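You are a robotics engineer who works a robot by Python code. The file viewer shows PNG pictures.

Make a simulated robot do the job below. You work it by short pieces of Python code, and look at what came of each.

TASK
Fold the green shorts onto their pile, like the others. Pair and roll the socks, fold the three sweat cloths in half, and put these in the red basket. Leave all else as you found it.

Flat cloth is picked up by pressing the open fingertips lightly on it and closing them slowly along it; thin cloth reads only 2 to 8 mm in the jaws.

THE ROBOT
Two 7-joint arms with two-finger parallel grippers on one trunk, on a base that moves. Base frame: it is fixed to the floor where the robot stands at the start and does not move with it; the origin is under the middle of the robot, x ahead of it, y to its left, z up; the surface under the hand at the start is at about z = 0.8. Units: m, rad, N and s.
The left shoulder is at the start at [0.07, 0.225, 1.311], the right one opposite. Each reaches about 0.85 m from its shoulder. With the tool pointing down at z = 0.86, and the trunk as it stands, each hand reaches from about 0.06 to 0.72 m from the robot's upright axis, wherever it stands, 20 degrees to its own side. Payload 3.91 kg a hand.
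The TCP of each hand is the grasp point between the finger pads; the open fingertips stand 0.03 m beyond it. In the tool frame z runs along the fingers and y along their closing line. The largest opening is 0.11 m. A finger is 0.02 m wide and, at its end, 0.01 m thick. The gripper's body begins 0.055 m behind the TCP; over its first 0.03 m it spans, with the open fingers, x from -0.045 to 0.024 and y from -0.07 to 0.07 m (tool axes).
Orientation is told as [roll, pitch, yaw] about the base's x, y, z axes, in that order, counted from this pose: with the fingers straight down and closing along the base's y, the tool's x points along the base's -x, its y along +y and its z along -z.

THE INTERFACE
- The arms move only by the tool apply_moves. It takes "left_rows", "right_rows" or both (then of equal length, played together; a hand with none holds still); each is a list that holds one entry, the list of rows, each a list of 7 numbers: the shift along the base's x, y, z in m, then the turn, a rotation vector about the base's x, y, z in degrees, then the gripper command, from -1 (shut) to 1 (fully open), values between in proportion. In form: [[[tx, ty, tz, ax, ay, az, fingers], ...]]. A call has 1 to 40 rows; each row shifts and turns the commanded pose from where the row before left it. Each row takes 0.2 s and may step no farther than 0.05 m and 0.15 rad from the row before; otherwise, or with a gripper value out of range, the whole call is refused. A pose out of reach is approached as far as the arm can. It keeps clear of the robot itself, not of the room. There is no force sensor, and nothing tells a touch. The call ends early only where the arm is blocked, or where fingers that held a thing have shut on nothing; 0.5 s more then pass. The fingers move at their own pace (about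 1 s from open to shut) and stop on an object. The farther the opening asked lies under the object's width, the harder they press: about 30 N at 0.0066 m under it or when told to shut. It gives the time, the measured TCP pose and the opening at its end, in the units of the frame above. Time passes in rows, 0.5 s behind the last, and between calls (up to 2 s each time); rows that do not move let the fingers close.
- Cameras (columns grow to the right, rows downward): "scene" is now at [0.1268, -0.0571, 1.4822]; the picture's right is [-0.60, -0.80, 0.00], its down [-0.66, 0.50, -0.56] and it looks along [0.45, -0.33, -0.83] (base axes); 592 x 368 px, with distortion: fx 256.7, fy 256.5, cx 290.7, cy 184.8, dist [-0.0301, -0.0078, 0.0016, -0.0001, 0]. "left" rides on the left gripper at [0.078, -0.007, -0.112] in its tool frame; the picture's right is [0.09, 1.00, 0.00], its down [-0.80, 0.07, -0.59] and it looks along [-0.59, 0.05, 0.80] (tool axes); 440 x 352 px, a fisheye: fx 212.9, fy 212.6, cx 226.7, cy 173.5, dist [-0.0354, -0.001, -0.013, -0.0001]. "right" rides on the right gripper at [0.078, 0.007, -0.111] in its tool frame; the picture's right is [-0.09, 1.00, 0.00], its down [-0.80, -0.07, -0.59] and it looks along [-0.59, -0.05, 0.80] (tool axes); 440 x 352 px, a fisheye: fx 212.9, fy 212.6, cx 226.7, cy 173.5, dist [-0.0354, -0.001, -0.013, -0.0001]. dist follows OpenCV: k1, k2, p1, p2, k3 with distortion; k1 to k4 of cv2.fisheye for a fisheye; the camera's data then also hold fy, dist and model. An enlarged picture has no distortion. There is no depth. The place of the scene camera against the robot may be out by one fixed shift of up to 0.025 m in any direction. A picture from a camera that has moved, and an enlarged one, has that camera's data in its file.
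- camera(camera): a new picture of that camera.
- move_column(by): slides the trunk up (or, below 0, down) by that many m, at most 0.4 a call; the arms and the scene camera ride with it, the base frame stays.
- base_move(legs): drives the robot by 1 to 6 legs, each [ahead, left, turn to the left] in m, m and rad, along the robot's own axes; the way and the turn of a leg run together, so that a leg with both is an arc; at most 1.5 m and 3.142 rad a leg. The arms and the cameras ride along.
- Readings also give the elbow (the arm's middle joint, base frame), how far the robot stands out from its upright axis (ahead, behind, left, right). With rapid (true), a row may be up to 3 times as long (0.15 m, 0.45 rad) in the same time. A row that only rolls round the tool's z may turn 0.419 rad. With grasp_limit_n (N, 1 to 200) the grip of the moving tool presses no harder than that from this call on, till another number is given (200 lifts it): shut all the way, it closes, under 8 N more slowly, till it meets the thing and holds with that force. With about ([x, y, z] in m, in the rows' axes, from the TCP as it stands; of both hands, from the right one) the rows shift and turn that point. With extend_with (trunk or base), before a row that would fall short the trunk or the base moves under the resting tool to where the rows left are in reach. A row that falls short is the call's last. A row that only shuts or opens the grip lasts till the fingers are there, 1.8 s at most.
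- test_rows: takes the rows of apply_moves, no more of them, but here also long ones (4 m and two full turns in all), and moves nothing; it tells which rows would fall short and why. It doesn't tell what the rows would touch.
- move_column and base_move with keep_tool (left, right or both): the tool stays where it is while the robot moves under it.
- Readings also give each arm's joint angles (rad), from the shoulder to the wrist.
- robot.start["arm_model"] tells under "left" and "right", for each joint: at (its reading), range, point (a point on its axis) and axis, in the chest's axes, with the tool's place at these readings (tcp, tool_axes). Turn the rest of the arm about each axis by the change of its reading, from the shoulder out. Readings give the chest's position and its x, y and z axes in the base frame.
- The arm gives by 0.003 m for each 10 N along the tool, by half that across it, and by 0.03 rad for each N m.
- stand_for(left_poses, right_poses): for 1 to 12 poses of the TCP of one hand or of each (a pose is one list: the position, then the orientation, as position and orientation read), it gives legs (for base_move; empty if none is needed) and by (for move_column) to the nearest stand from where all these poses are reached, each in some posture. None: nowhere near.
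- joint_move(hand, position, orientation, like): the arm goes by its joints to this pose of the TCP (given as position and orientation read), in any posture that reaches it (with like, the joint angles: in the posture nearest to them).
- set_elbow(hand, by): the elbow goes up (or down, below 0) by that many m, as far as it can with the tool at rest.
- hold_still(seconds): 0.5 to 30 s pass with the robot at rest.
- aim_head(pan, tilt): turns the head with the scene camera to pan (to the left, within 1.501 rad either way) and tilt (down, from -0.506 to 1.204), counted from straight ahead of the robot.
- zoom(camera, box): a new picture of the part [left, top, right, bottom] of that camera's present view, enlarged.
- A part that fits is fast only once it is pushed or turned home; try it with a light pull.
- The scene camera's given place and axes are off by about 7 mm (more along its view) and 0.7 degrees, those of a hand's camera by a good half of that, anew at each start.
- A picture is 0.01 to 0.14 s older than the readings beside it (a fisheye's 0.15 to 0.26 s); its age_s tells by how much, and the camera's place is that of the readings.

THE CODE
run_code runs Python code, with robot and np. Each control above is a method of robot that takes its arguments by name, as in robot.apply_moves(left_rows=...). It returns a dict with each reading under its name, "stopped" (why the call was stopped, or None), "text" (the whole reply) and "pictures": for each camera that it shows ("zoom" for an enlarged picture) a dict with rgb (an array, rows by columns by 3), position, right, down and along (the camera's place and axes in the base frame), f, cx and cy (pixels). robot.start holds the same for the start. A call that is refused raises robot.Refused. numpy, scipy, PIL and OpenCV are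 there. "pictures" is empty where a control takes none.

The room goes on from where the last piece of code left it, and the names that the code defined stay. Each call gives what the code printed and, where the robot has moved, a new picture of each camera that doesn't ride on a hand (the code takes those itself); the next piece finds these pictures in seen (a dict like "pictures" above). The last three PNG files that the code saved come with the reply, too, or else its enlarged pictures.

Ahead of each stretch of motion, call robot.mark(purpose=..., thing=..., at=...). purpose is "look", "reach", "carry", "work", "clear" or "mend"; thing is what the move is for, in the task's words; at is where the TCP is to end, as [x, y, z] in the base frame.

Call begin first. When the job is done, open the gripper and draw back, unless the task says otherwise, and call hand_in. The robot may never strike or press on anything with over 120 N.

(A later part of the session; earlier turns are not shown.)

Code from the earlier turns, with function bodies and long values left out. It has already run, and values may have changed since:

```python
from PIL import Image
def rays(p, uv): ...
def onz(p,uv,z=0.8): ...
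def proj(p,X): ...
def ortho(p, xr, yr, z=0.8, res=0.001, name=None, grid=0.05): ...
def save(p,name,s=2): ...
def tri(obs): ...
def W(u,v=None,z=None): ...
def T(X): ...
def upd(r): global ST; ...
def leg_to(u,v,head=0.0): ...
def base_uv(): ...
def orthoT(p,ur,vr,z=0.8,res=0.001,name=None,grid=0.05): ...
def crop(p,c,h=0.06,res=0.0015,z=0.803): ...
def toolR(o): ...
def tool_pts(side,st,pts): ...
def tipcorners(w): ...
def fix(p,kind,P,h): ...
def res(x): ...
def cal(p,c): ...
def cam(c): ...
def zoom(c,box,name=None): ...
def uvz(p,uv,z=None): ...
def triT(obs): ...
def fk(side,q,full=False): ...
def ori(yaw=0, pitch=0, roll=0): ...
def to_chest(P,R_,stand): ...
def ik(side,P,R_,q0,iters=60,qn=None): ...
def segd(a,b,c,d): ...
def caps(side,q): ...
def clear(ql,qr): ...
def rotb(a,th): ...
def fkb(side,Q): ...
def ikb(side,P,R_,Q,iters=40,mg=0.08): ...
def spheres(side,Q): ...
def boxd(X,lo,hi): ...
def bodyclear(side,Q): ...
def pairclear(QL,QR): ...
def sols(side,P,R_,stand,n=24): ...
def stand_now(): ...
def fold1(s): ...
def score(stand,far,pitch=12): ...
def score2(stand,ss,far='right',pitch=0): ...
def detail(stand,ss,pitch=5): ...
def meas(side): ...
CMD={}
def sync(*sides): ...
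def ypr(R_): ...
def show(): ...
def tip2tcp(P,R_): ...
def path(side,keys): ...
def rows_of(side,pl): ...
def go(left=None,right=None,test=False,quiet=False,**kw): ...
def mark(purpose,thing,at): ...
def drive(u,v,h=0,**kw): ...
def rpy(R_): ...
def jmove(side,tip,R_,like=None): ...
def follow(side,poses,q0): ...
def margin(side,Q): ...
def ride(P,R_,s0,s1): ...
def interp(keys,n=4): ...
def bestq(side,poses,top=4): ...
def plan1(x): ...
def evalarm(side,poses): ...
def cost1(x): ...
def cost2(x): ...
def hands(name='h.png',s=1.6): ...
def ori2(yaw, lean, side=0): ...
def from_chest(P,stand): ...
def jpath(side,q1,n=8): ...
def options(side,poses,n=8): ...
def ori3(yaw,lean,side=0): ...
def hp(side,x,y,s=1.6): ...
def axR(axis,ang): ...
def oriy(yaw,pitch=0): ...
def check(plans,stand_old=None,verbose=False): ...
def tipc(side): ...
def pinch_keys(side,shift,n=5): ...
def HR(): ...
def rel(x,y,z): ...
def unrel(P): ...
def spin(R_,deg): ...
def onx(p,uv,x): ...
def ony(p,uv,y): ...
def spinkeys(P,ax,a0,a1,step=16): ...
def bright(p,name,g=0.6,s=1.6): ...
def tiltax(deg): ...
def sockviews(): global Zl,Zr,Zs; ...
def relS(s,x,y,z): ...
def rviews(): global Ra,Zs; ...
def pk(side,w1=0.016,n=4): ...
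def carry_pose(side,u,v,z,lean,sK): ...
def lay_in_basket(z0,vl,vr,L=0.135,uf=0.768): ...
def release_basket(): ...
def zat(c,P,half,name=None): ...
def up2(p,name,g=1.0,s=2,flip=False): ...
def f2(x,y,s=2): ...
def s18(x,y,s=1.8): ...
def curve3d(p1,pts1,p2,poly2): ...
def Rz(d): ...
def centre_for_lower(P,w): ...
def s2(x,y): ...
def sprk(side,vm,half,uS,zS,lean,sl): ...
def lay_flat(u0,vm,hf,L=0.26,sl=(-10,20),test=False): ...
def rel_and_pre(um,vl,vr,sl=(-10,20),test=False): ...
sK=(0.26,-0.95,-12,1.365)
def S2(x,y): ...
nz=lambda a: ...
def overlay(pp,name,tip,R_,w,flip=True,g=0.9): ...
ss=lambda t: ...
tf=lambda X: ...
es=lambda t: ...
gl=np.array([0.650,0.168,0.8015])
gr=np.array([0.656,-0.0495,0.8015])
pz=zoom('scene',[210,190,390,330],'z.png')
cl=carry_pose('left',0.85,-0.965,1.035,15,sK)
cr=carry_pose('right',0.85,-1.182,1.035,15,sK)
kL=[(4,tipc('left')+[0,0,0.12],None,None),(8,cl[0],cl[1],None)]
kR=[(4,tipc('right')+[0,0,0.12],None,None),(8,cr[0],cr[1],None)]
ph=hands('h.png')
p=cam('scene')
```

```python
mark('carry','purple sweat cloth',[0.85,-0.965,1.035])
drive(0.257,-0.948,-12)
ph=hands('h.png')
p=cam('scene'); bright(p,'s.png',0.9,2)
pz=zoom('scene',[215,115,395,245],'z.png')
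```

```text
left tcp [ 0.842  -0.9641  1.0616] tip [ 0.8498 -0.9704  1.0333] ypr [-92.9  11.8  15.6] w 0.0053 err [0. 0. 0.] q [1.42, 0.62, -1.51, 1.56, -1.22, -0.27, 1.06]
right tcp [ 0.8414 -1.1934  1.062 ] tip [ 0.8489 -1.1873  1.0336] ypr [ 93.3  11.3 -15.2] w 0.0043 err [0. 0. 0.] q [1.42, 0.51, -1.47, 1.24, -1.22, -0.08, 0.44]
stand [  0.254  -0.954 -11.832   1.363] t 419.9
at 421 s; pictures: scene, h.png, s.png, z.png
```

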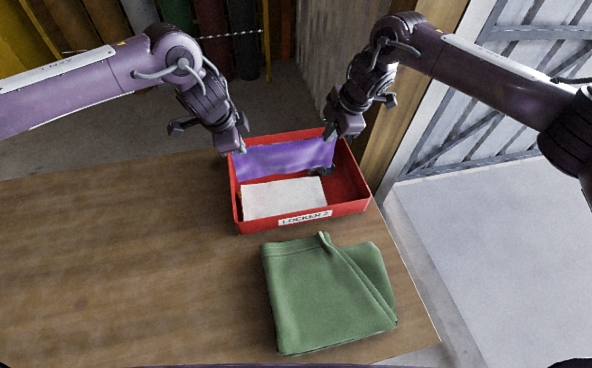

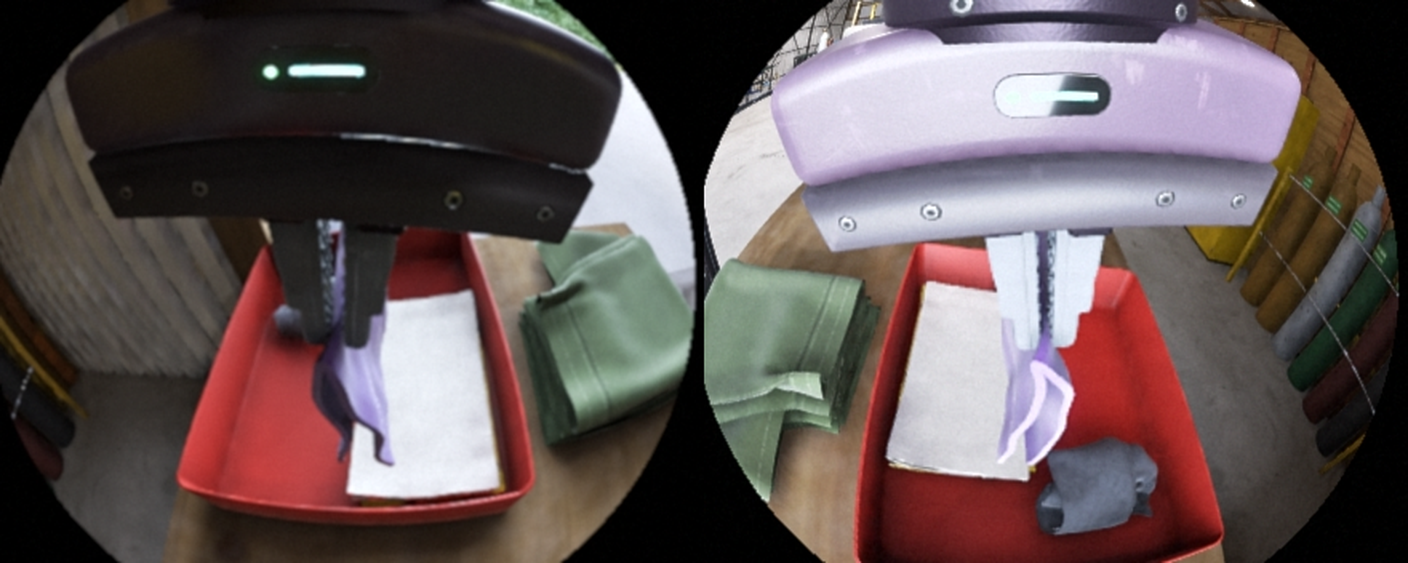

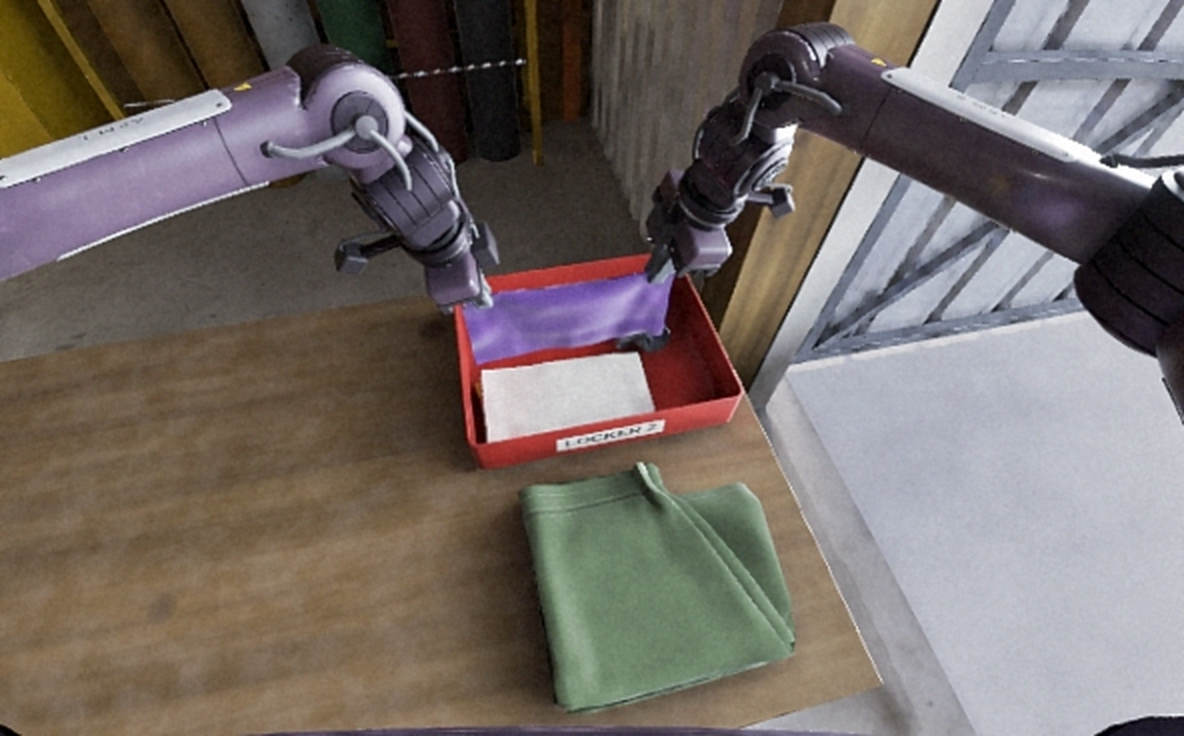

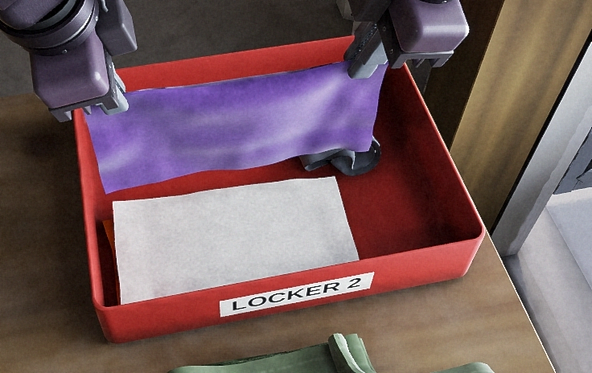

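```python
print('bottom L',triT([(ph[0],hp('left',392,464)),(pz,(105,193))]),'bottom R',triT([(ph[1],hp('right',999,461)),(pz,(369,151))]))
print('white farL',triT([(ph[0],hp('left',348,493)),(pz,(113,202))]),'farR',triT([(ph[1],hp('right',1028,478)),(pz,(335,177))]))
print('white nearL',triT([(ph[0],hp('left',503,489)),(ph[1],hp('right',927,282))]),'nearR',triT([(ph[0],hp('left',471,290)),(ph[1],hp('right',888,458))]))
print('rim',uvz(p,(471/2,441/2),0.875),uvz(p,(742/2,390/2),0.875))
print('sock',uvz(ph[1],hp('right',1038,510),0.83),uvz(ph[1],hp('right',1049,453),0.84))
```

```text
bottom L (array([ 0.8376, -0.9435,  0.9217]), [0.0025, 0.0025]) bottom R (array([ 0.8422, -1.2127,  0.9144]), [0.0017, 0.0017])
white farL (array([ 0.8873, -0.9437,  0.8366]), [0.0017, 0.0017]) farR (array([ 0.8834, -1.1984,  0.82  ]), [0.0011, 0.0011])
white nearL (array([ 0.7505, -0.9385,  0.827 ]), [0.003, 0.003]) nearR (array([ 0.7467, -1.1942,  0.8353]), [0.0026, 0.0026])
rim [[ 0.7435 -0.9184  0.875 ]] [[ 0.7469 -1.3134  0.875 ]]
sock [[ 0.8892 -1.2345  0.83  ]] [[ 0.9023 -1.1767  0.84  ]]
at 421 s; pictures: none, as the robot has not moved
```

```python
z0=0.827; L=0.118; vl=-0.964; vr=-1.181
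prof=[(3,.876,z0+L+0.012,12),(2,.862,z0+L-0.008,12),(2,.838,z0+L-0.026,12),(3,.806,z0+0.060,10),(4,0.768,z0+0.016,6)]
kL=[(n,[u+0.003,vl,z],ori3(-90,l,-12),None) for n,u,z,l in prof]; kR=[(n,[u,vr,z],ori3(90,l,12),None) for n,u,z,l in prof]
assert go(left=kL,right=kR,test=True)
mark('carry','purple sweat cloth',kL[-1][1])
go(left=kL,right=kR)
ph=hands('h.png')
pz=zoom('scene',[215,115,395,245],'z.png')
```

```text
left_rows 14 max step 0.036 m 0.019 rad
right_rows 14 max step 0.036 m 0.017 rad
every row is in reach
left tcp [ 0.7655 -0.9571  0.8736] tip [ 0.7686 -0.9634  0.8444] ypr [-91.3  11.9   6.2] w 0.0053 err [-0.0024  0.0006  0.0014] q [1.09, 0.57, -1.65, 1.42, -0.92, -0.31, 0.92]
right tcp [ 0.7644 -1.1868  0.874 ] tip [ 0.7676 -1.1806  0.8448] ypr [91.3 11.8 -6.3] w 0.0043 err [-0.0005  0.0005  0.0018] q [1.1, 0.48, -1.57, 1.13, -1.01, -0.12, 0.34]
stand [  0.254  -0.954 -11.832   1.363] t 424.8
at 425 s; pictures: scene, h.png, z.png
```

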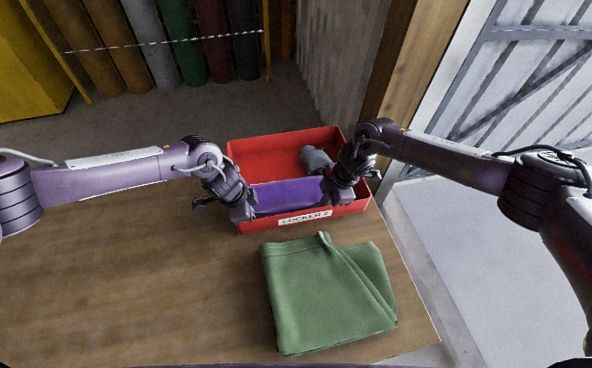

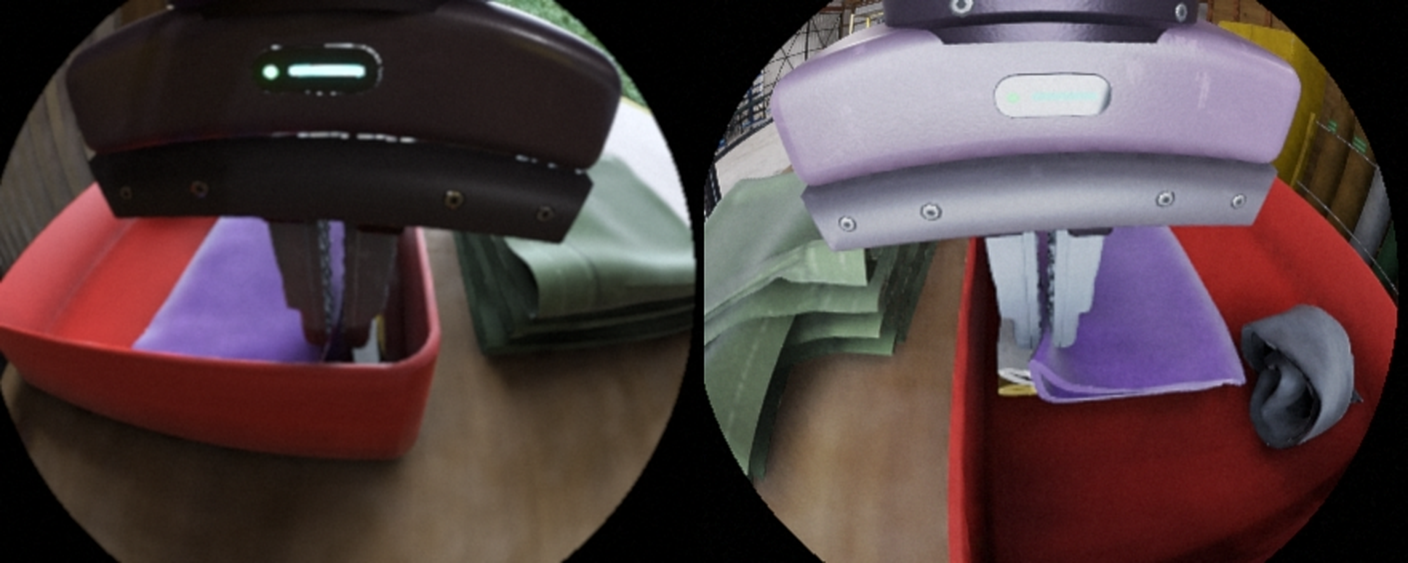

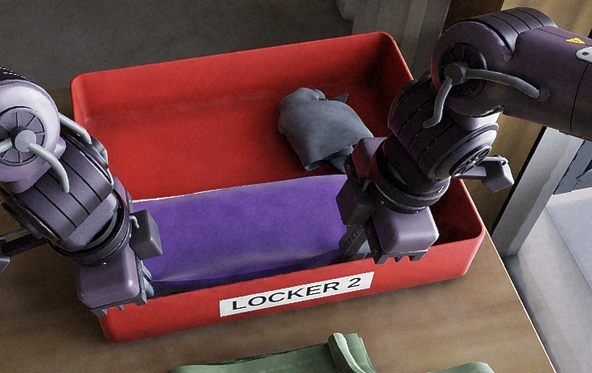

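```python
ks={}
for s,dv,yaw,sl_ in(('left',0.08,-90,-12),('right',-0.05,90,12)):
    q=tipc(s); ks[s]=[(2,q+[0.004,0,0.002],None,0.02),(1,q+[0.004,0,0.004],None,None),(4,q+[0.006,0,0.08],None,None),(6,q+[-0.03,dv,0.21],ori3(yaw,15,sl_*1.5),0.07)]
assert go(test=True,**ks)
mark('clear','purple sweat cloth',ks['left'][-1][1])
go(**ks)
ph=hands('h.png')
pz=zoom('scene',[215,115,395,245]); up2(pz,'z.png',0.9,2)
zr=zat('right',[0.86,-1.17,0.83],80); up2(zr,'zr.png',0.9,2,True)
```

```text
left_rows 13 max step 0.033 m 0.031 rad
right_rows 13 max step 0.028 m 0.031 rad
every row is in reach
left tcp [ 0.7302 -0.8737  1.082 ] tip [ 0.7375 -0.883   1.0544] ypr [-94.7  17.4  15.7] w 0.0696 err [-0.0035  0.001   0.0014] q [1.31, 1.13, -1.41, 2.16, -1.17, -0.25, 1.11]
right tcp [ 0.7291 -1.239   1.082 ] tip [ 0.7366 -1.2297  1.0545] ypr [ 94.8  17.4 -15.8] w 0.0696 err [-0.0015  0.0013  0.0014] q [1.29, 0.96, -1.33, 1.75, -1.23, -0.02, 0.5]
stand [  0.254  -0.954 -11.832   1.364] t 428.7
at 429 s; pictures: scene, h.png, z.png, zr.png
```

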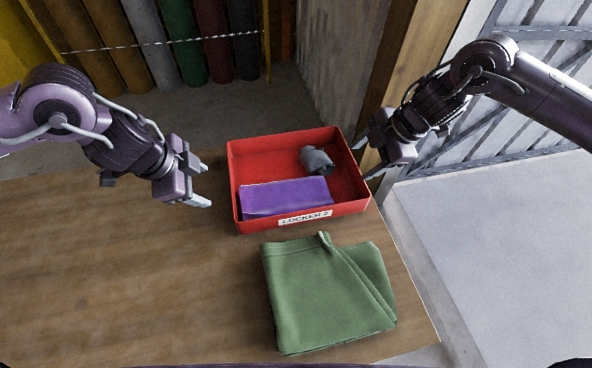

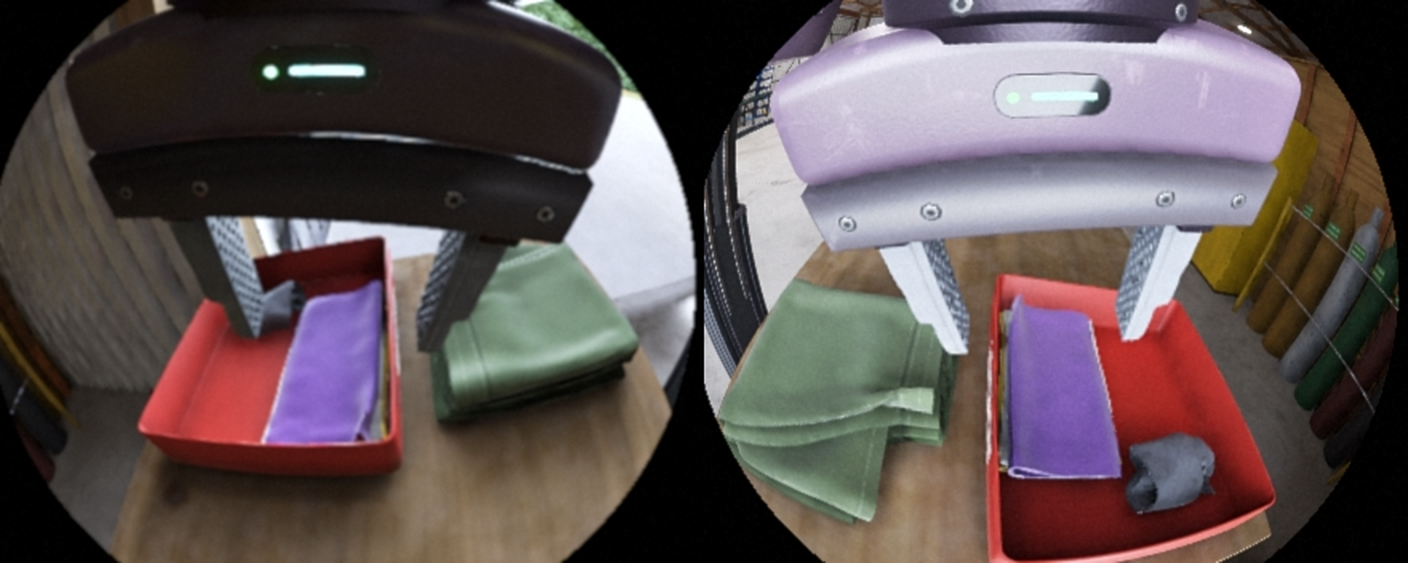

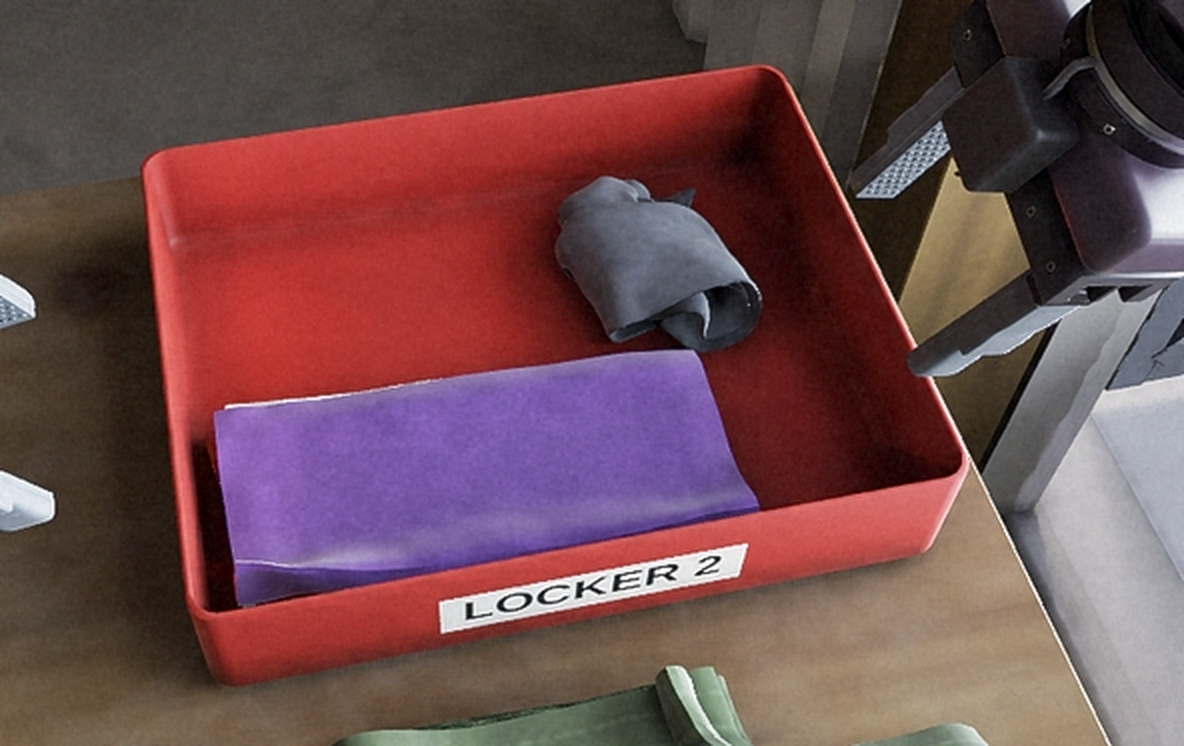

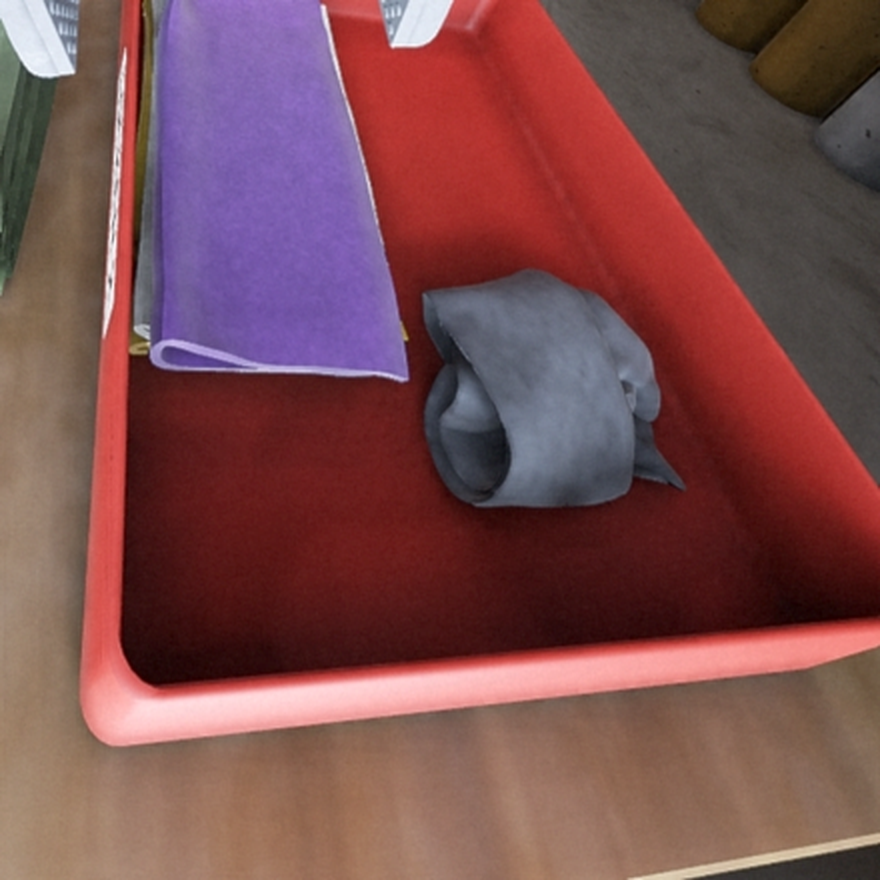

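```python
zl=zat('left',[0.80,-0.96,0.84],55); up2(zl,'zl.png',0.8,2,True)
zs=zat('scene',[0.80,-0.99,0.84],42); up2(zs,'zs.png',0.9,2)
zr=zat('right',[0.79,-0.97,0.84],37); up2(zr,'zr.png',0.9,2,True)
```

```text
at 429 s; pictures: zl.png, zs.png, zr.png
```

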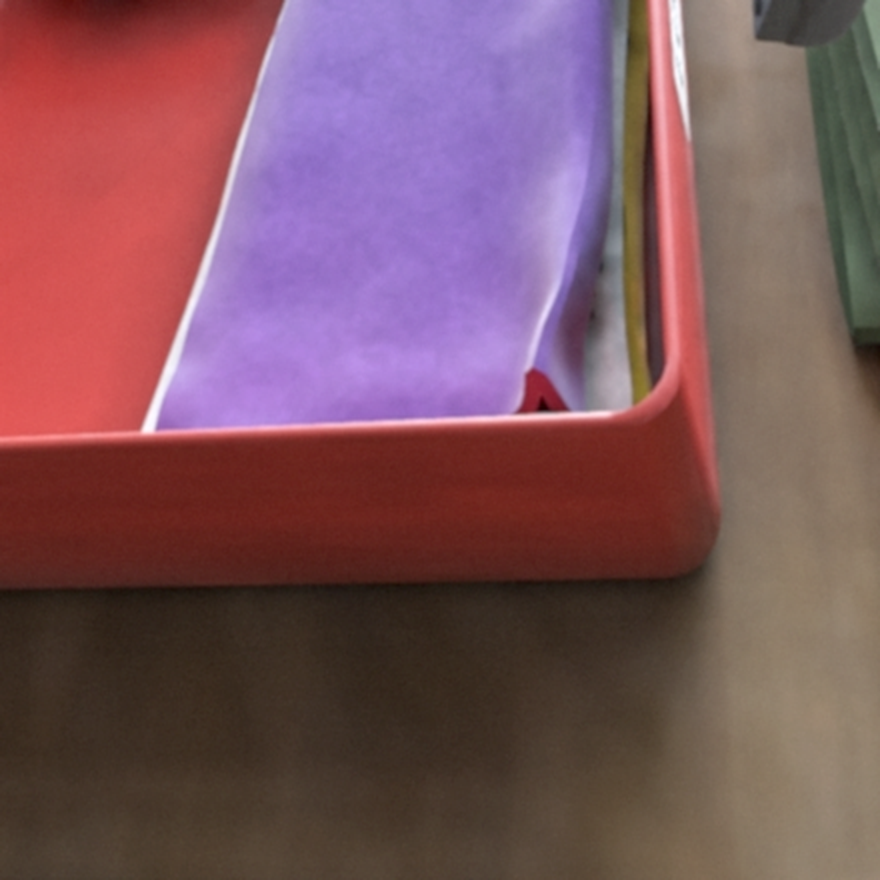

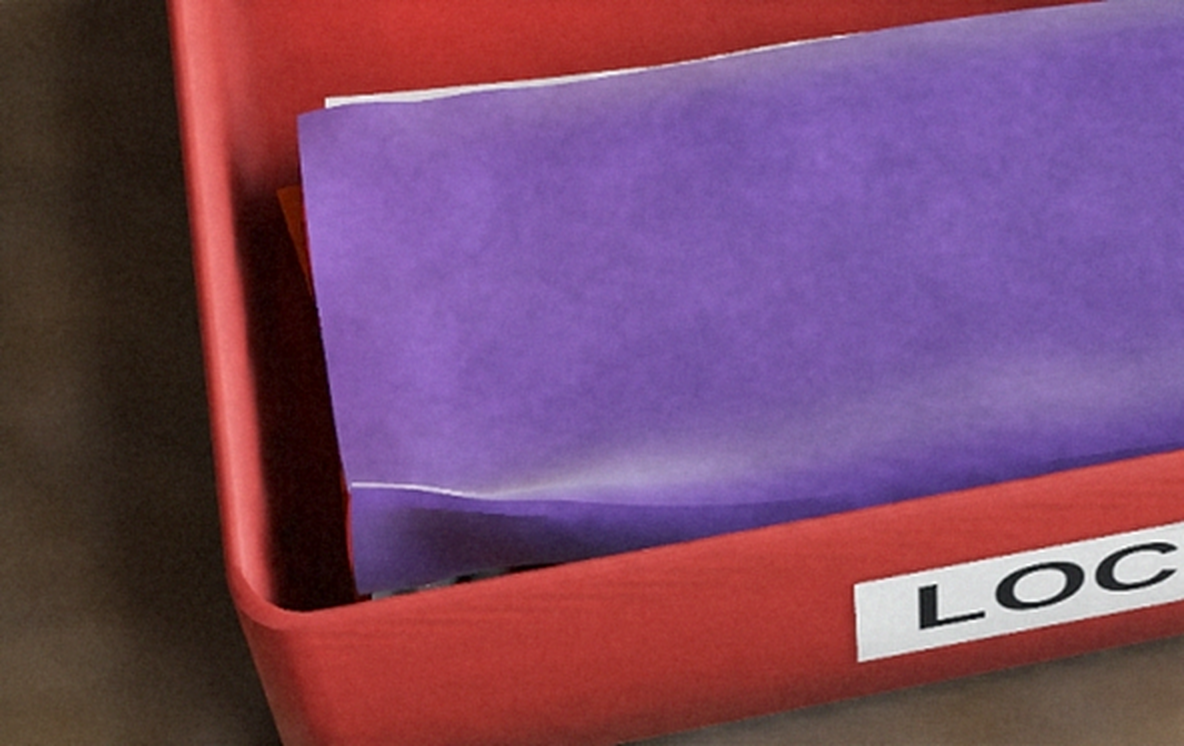

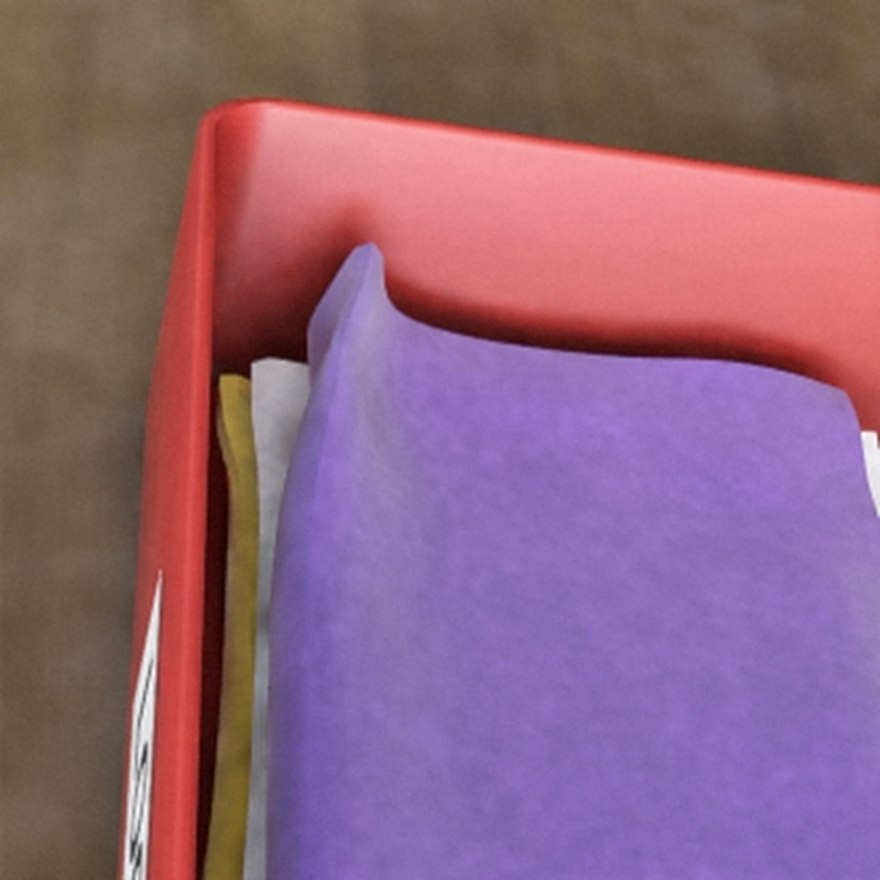

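```python
print('peak',triT([(zl,f2(534,369)),(zr,f2(370,244)),(zs,S2(352,485))]))
print('far L corner',triT([(zr,f2(848,392)),(zs,S2(299,117))]))
print('near low',triT([(zr,f2(309,325)),(zs,S2(358,592))]))
print('edge',curve3d(zr,[f2(*q) for q in [(385,290),(400,310),(450,333),(550,352),(700,360)]],zs,[S2(*q) for q in [(352,485),(346,490),(338,430),(325,340),(312,240),(299,117)]]).round(3))
print('ridge',curve3d(zs,[S2(*q) for q in [(352,485),(420,488),(480,497),(600,503),(750,502)]],zl,[f2(*q) for q in [(534,369),(541,330),(556,290),(572,240),(585,170),(590,80)]]).round(3))
```

```text
peak (array([ 0.77  , -0.9408,  0.8631]), [0.0016, 0.0011, 0.002])
far L corner (array([ 0.8846, -0.9348,  0.8343]), [0.001, 0.001])
near low (array([ 0.7623, -0.935 ,  0.8338]), [0.0007, 0.0007])
edge [[ 0.777 -0.937  0.848]
 [ 0.781 -0.936  0.842]
 [ 0.793 -0.935  0.837]
 [ 0.816 -0.935  0.835]
 [ 0.85  -0.935  0.839]]
ridge [[ 0.768 -0.94   0.867]
 [ 0.771 -0.952  0.854]
 [ 0.773 -0.963  0.843]
 [ 0.765 -0.987  0.846]
 [ 0.762 -1.018  0.841]]
at 429 s; pictures: none, as the robot has not moved
```

```python
vv=-0.949; Rp=ori3(-90,0,-10); home=tipc('left'); Rhome=CMD['left'][1]
k1=[(6,[0.797,vv+0.004,0.90],Rp,0),(2,[0.792,vv,0.858],None,None),(2,[0.776,vv,0.849],None,None),(2,[0.763,vv,0.839],None,None),(2,None,None,None)]
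assert go(left=k1,test=True)
mark('work','purple sweat cloth',[0.763,vv,0.839])
go(left=k1)
zr=zat('right',[0.79,-0.97,0.84],37); up2(zr,'zr0.png',0.9,2,True)
k2=[(3,[0.766,vv,0.90],None,None),(2,[0.762,vv+0.01,0.955],None,0.02),(4,home,Rhome,0.07)]
mark('clear','purple sweat cloth',home)
go(left=k2)
zs=zat('scene',[0.80,-0.99,0.84],42); up2(zs,'zs.png',0.9,2)
zr=zat('right',[0.79,-0.97,0.84],37); up2(zr,'zr.png',0.9,2,True)
```

```text
left_rows 14 max step 0.037 m 0.049 rad
every row is in reach
left tcp [ 0.7605 -0.9424  0.8704] tip [ 0.7605 -0.9478  0.8409] ypr [-89.9  10.3   0. ] w 0.0 err [-0.0025  0.0014  0.0019] q [1.1, 0.56, -1.64, 1.36, -1.02, -0.21, 0.92]
right tcp [ 0.7283 -1.2394  1.0821] tip [ 0.7358 -1.2301  1.0546] ypr [ 94.8  17.4 -15.9] w 0.0696 err [-0.0023  0.0009  0.0015] q [1.34, 0.96, -1.38, 1.76, -1.21, 0.0, 0.51]
stand [  0.254  -0.954 -11.832   1.363] t 432.3
left tcp [ 0.7297 -0.8729  1.0824] tip [ 0.7372 -0.882   1.0548] ypr [-94.9  17.1  16. ] w 0.07 err [-0.0039  0.0019  0.0018] q [1.3, 1.13, -1.4, 2.16, -1.18, -0.26, 1.11]
right tcp [ 0.728  -1.2386  1.0826] tip [ 0.7355 -1.2293  1.0551] ypr [ 94.8  17.4 -15.9] w 0.0696 err [-0.0026  0.0017  0.002 ] q [1.34, 0.96, -1.38, 1.76, -1.2, -0.0, 0.51]
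stand [  0.254  -0.954 -11.832   1.364] t 435.0
at 435 s; pictures: scene, zr0.png, zs.png, zr.png
```

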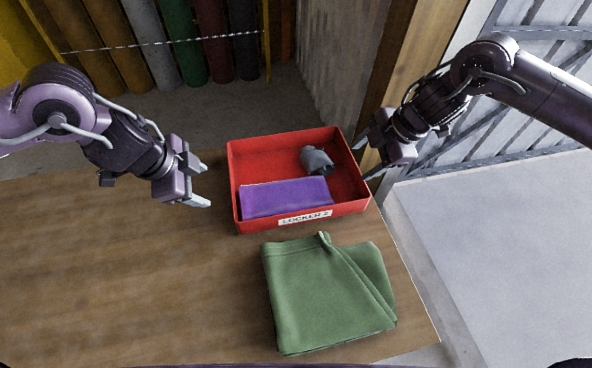

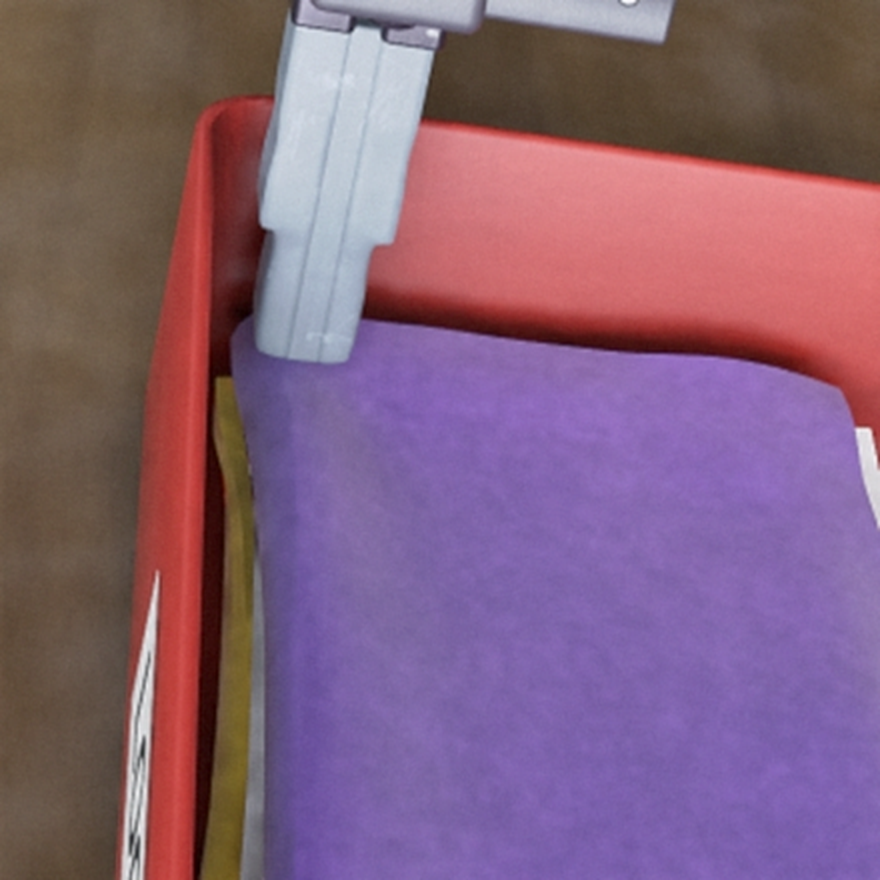

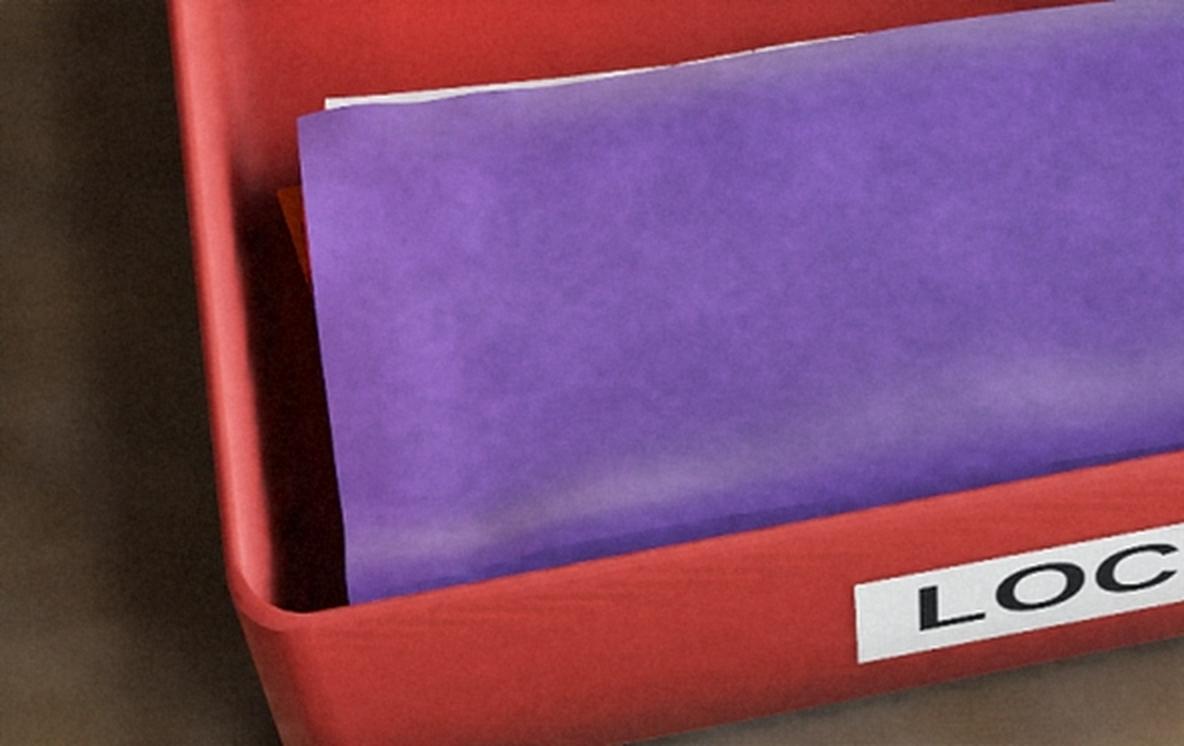

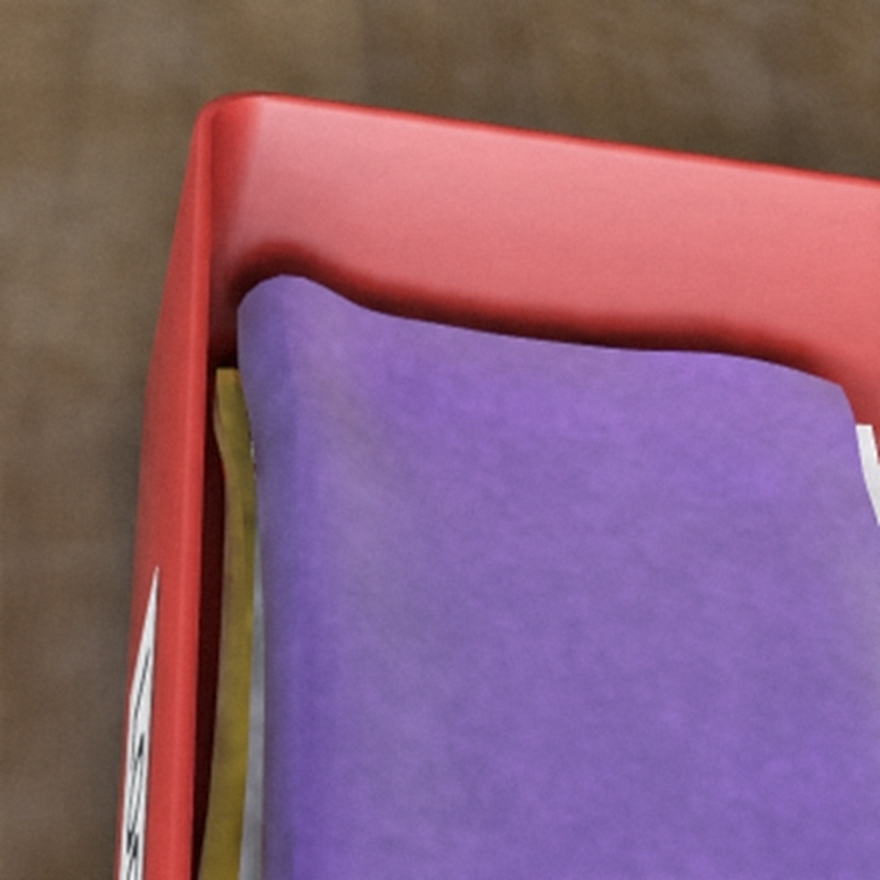

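```python
Image.fromarray(robot.start['pictures']['scene']['rgb']).resize((1184,736),Image.LANCZOS).save('start.png')
zs=zoom('scene',[150,110,500,365]); up2(zs,'zs.png',0.9,2)
zr=zat('right',[0.62,-1.17,0.85],85); up2(zr,'zr.png',1.0,2,True)
show()
```

```text
left tcp [ 0.7297 -0.8729  1.0824] tip [ 0.7372 -0.882   1.0548] ypr [-94.9  17.1  16. ] w 0.07 err [-0.0039  0.0019  0.0018] q [1.3, 1.13, -1.4, 2.16, -1.18, -0.26, 1.11]
right tcp [ 0.728  -1.2386  1.0826] tip [ 0.7355 -1.2293  1.0551] ypr [ 94.8  17.4 -15.9] w 0.0696 err [-0.0026  0.0017  0.002 ] q [1.34, 0.96, -1.38, 1.76, -1.2, -0.0, 0.51]
stand [  0.254  -0.954 -11.832   1.364] t 435.0
at 435 s; pictures: start.png, zs.png, zr.png
```

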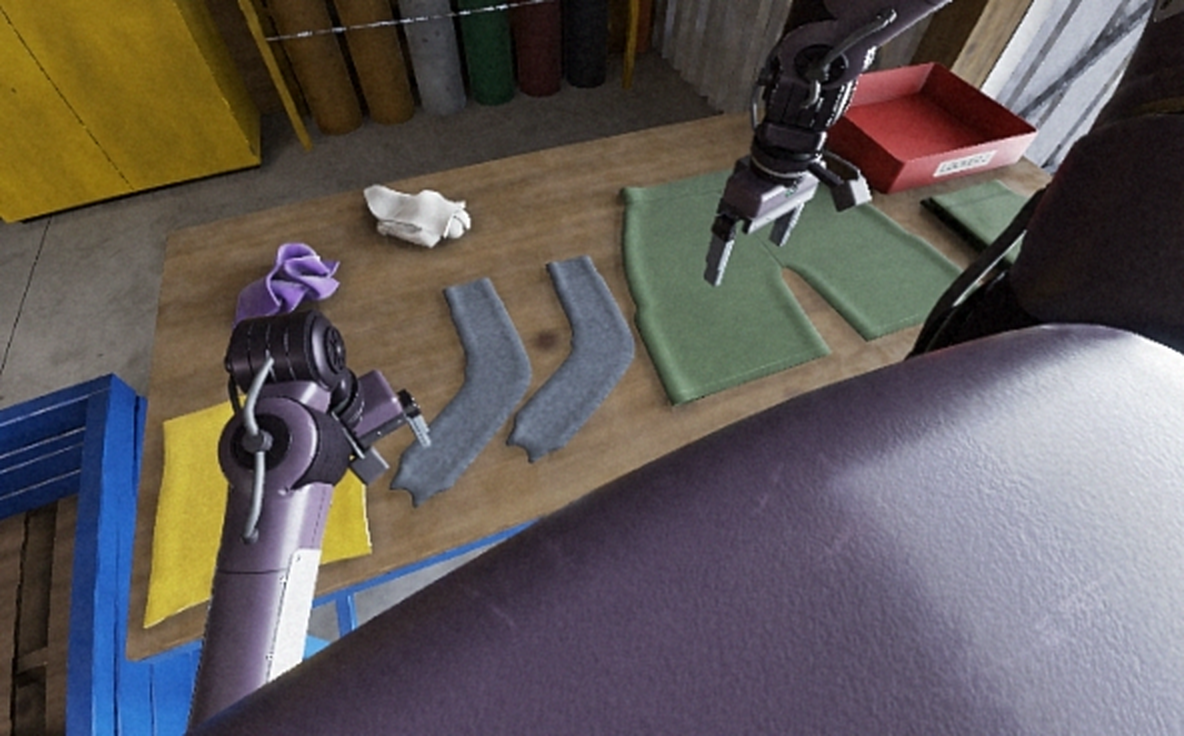

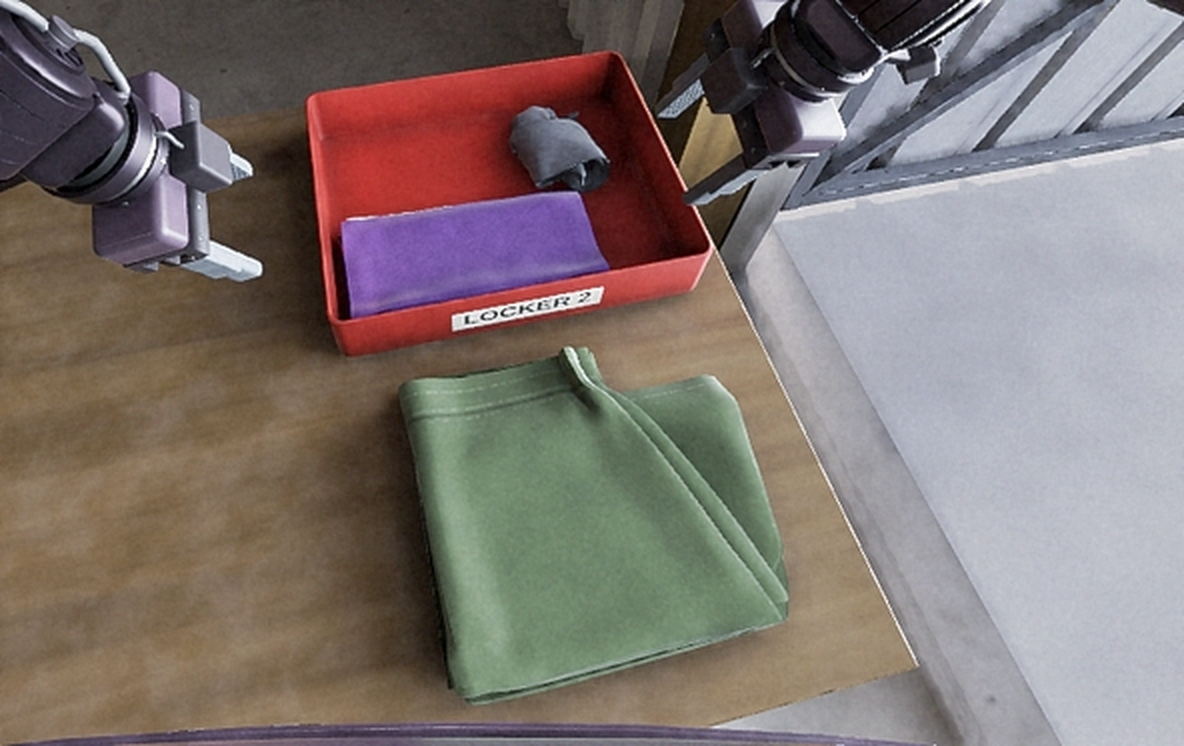

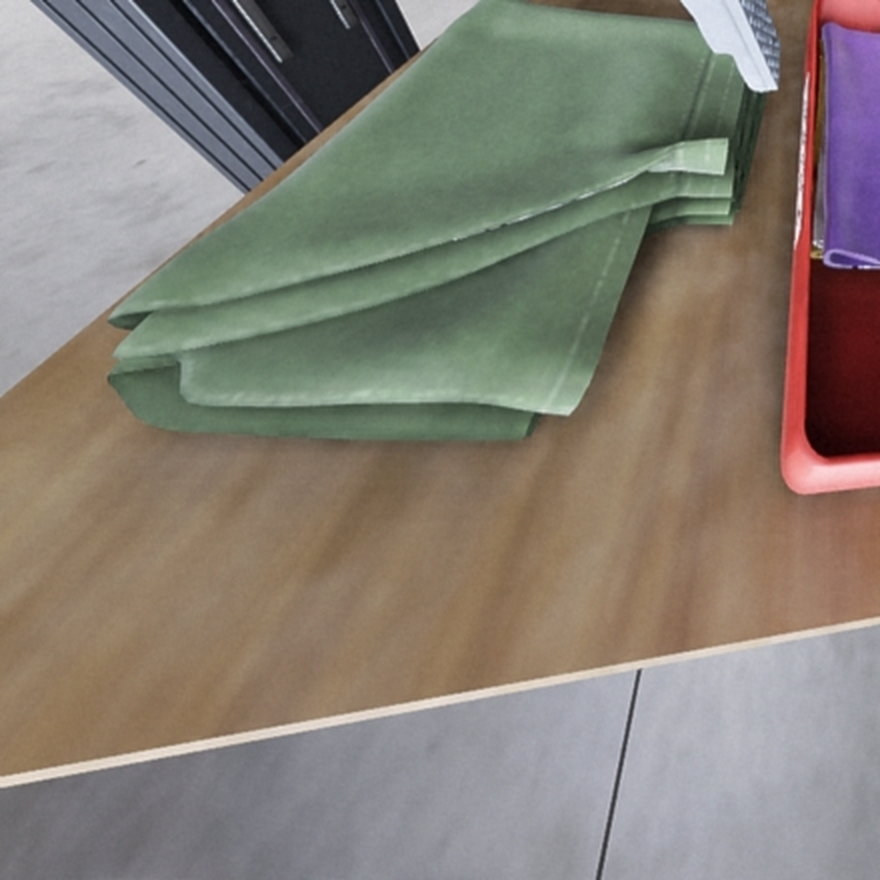

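Request:
hand_in()

```text
Handed in.
```

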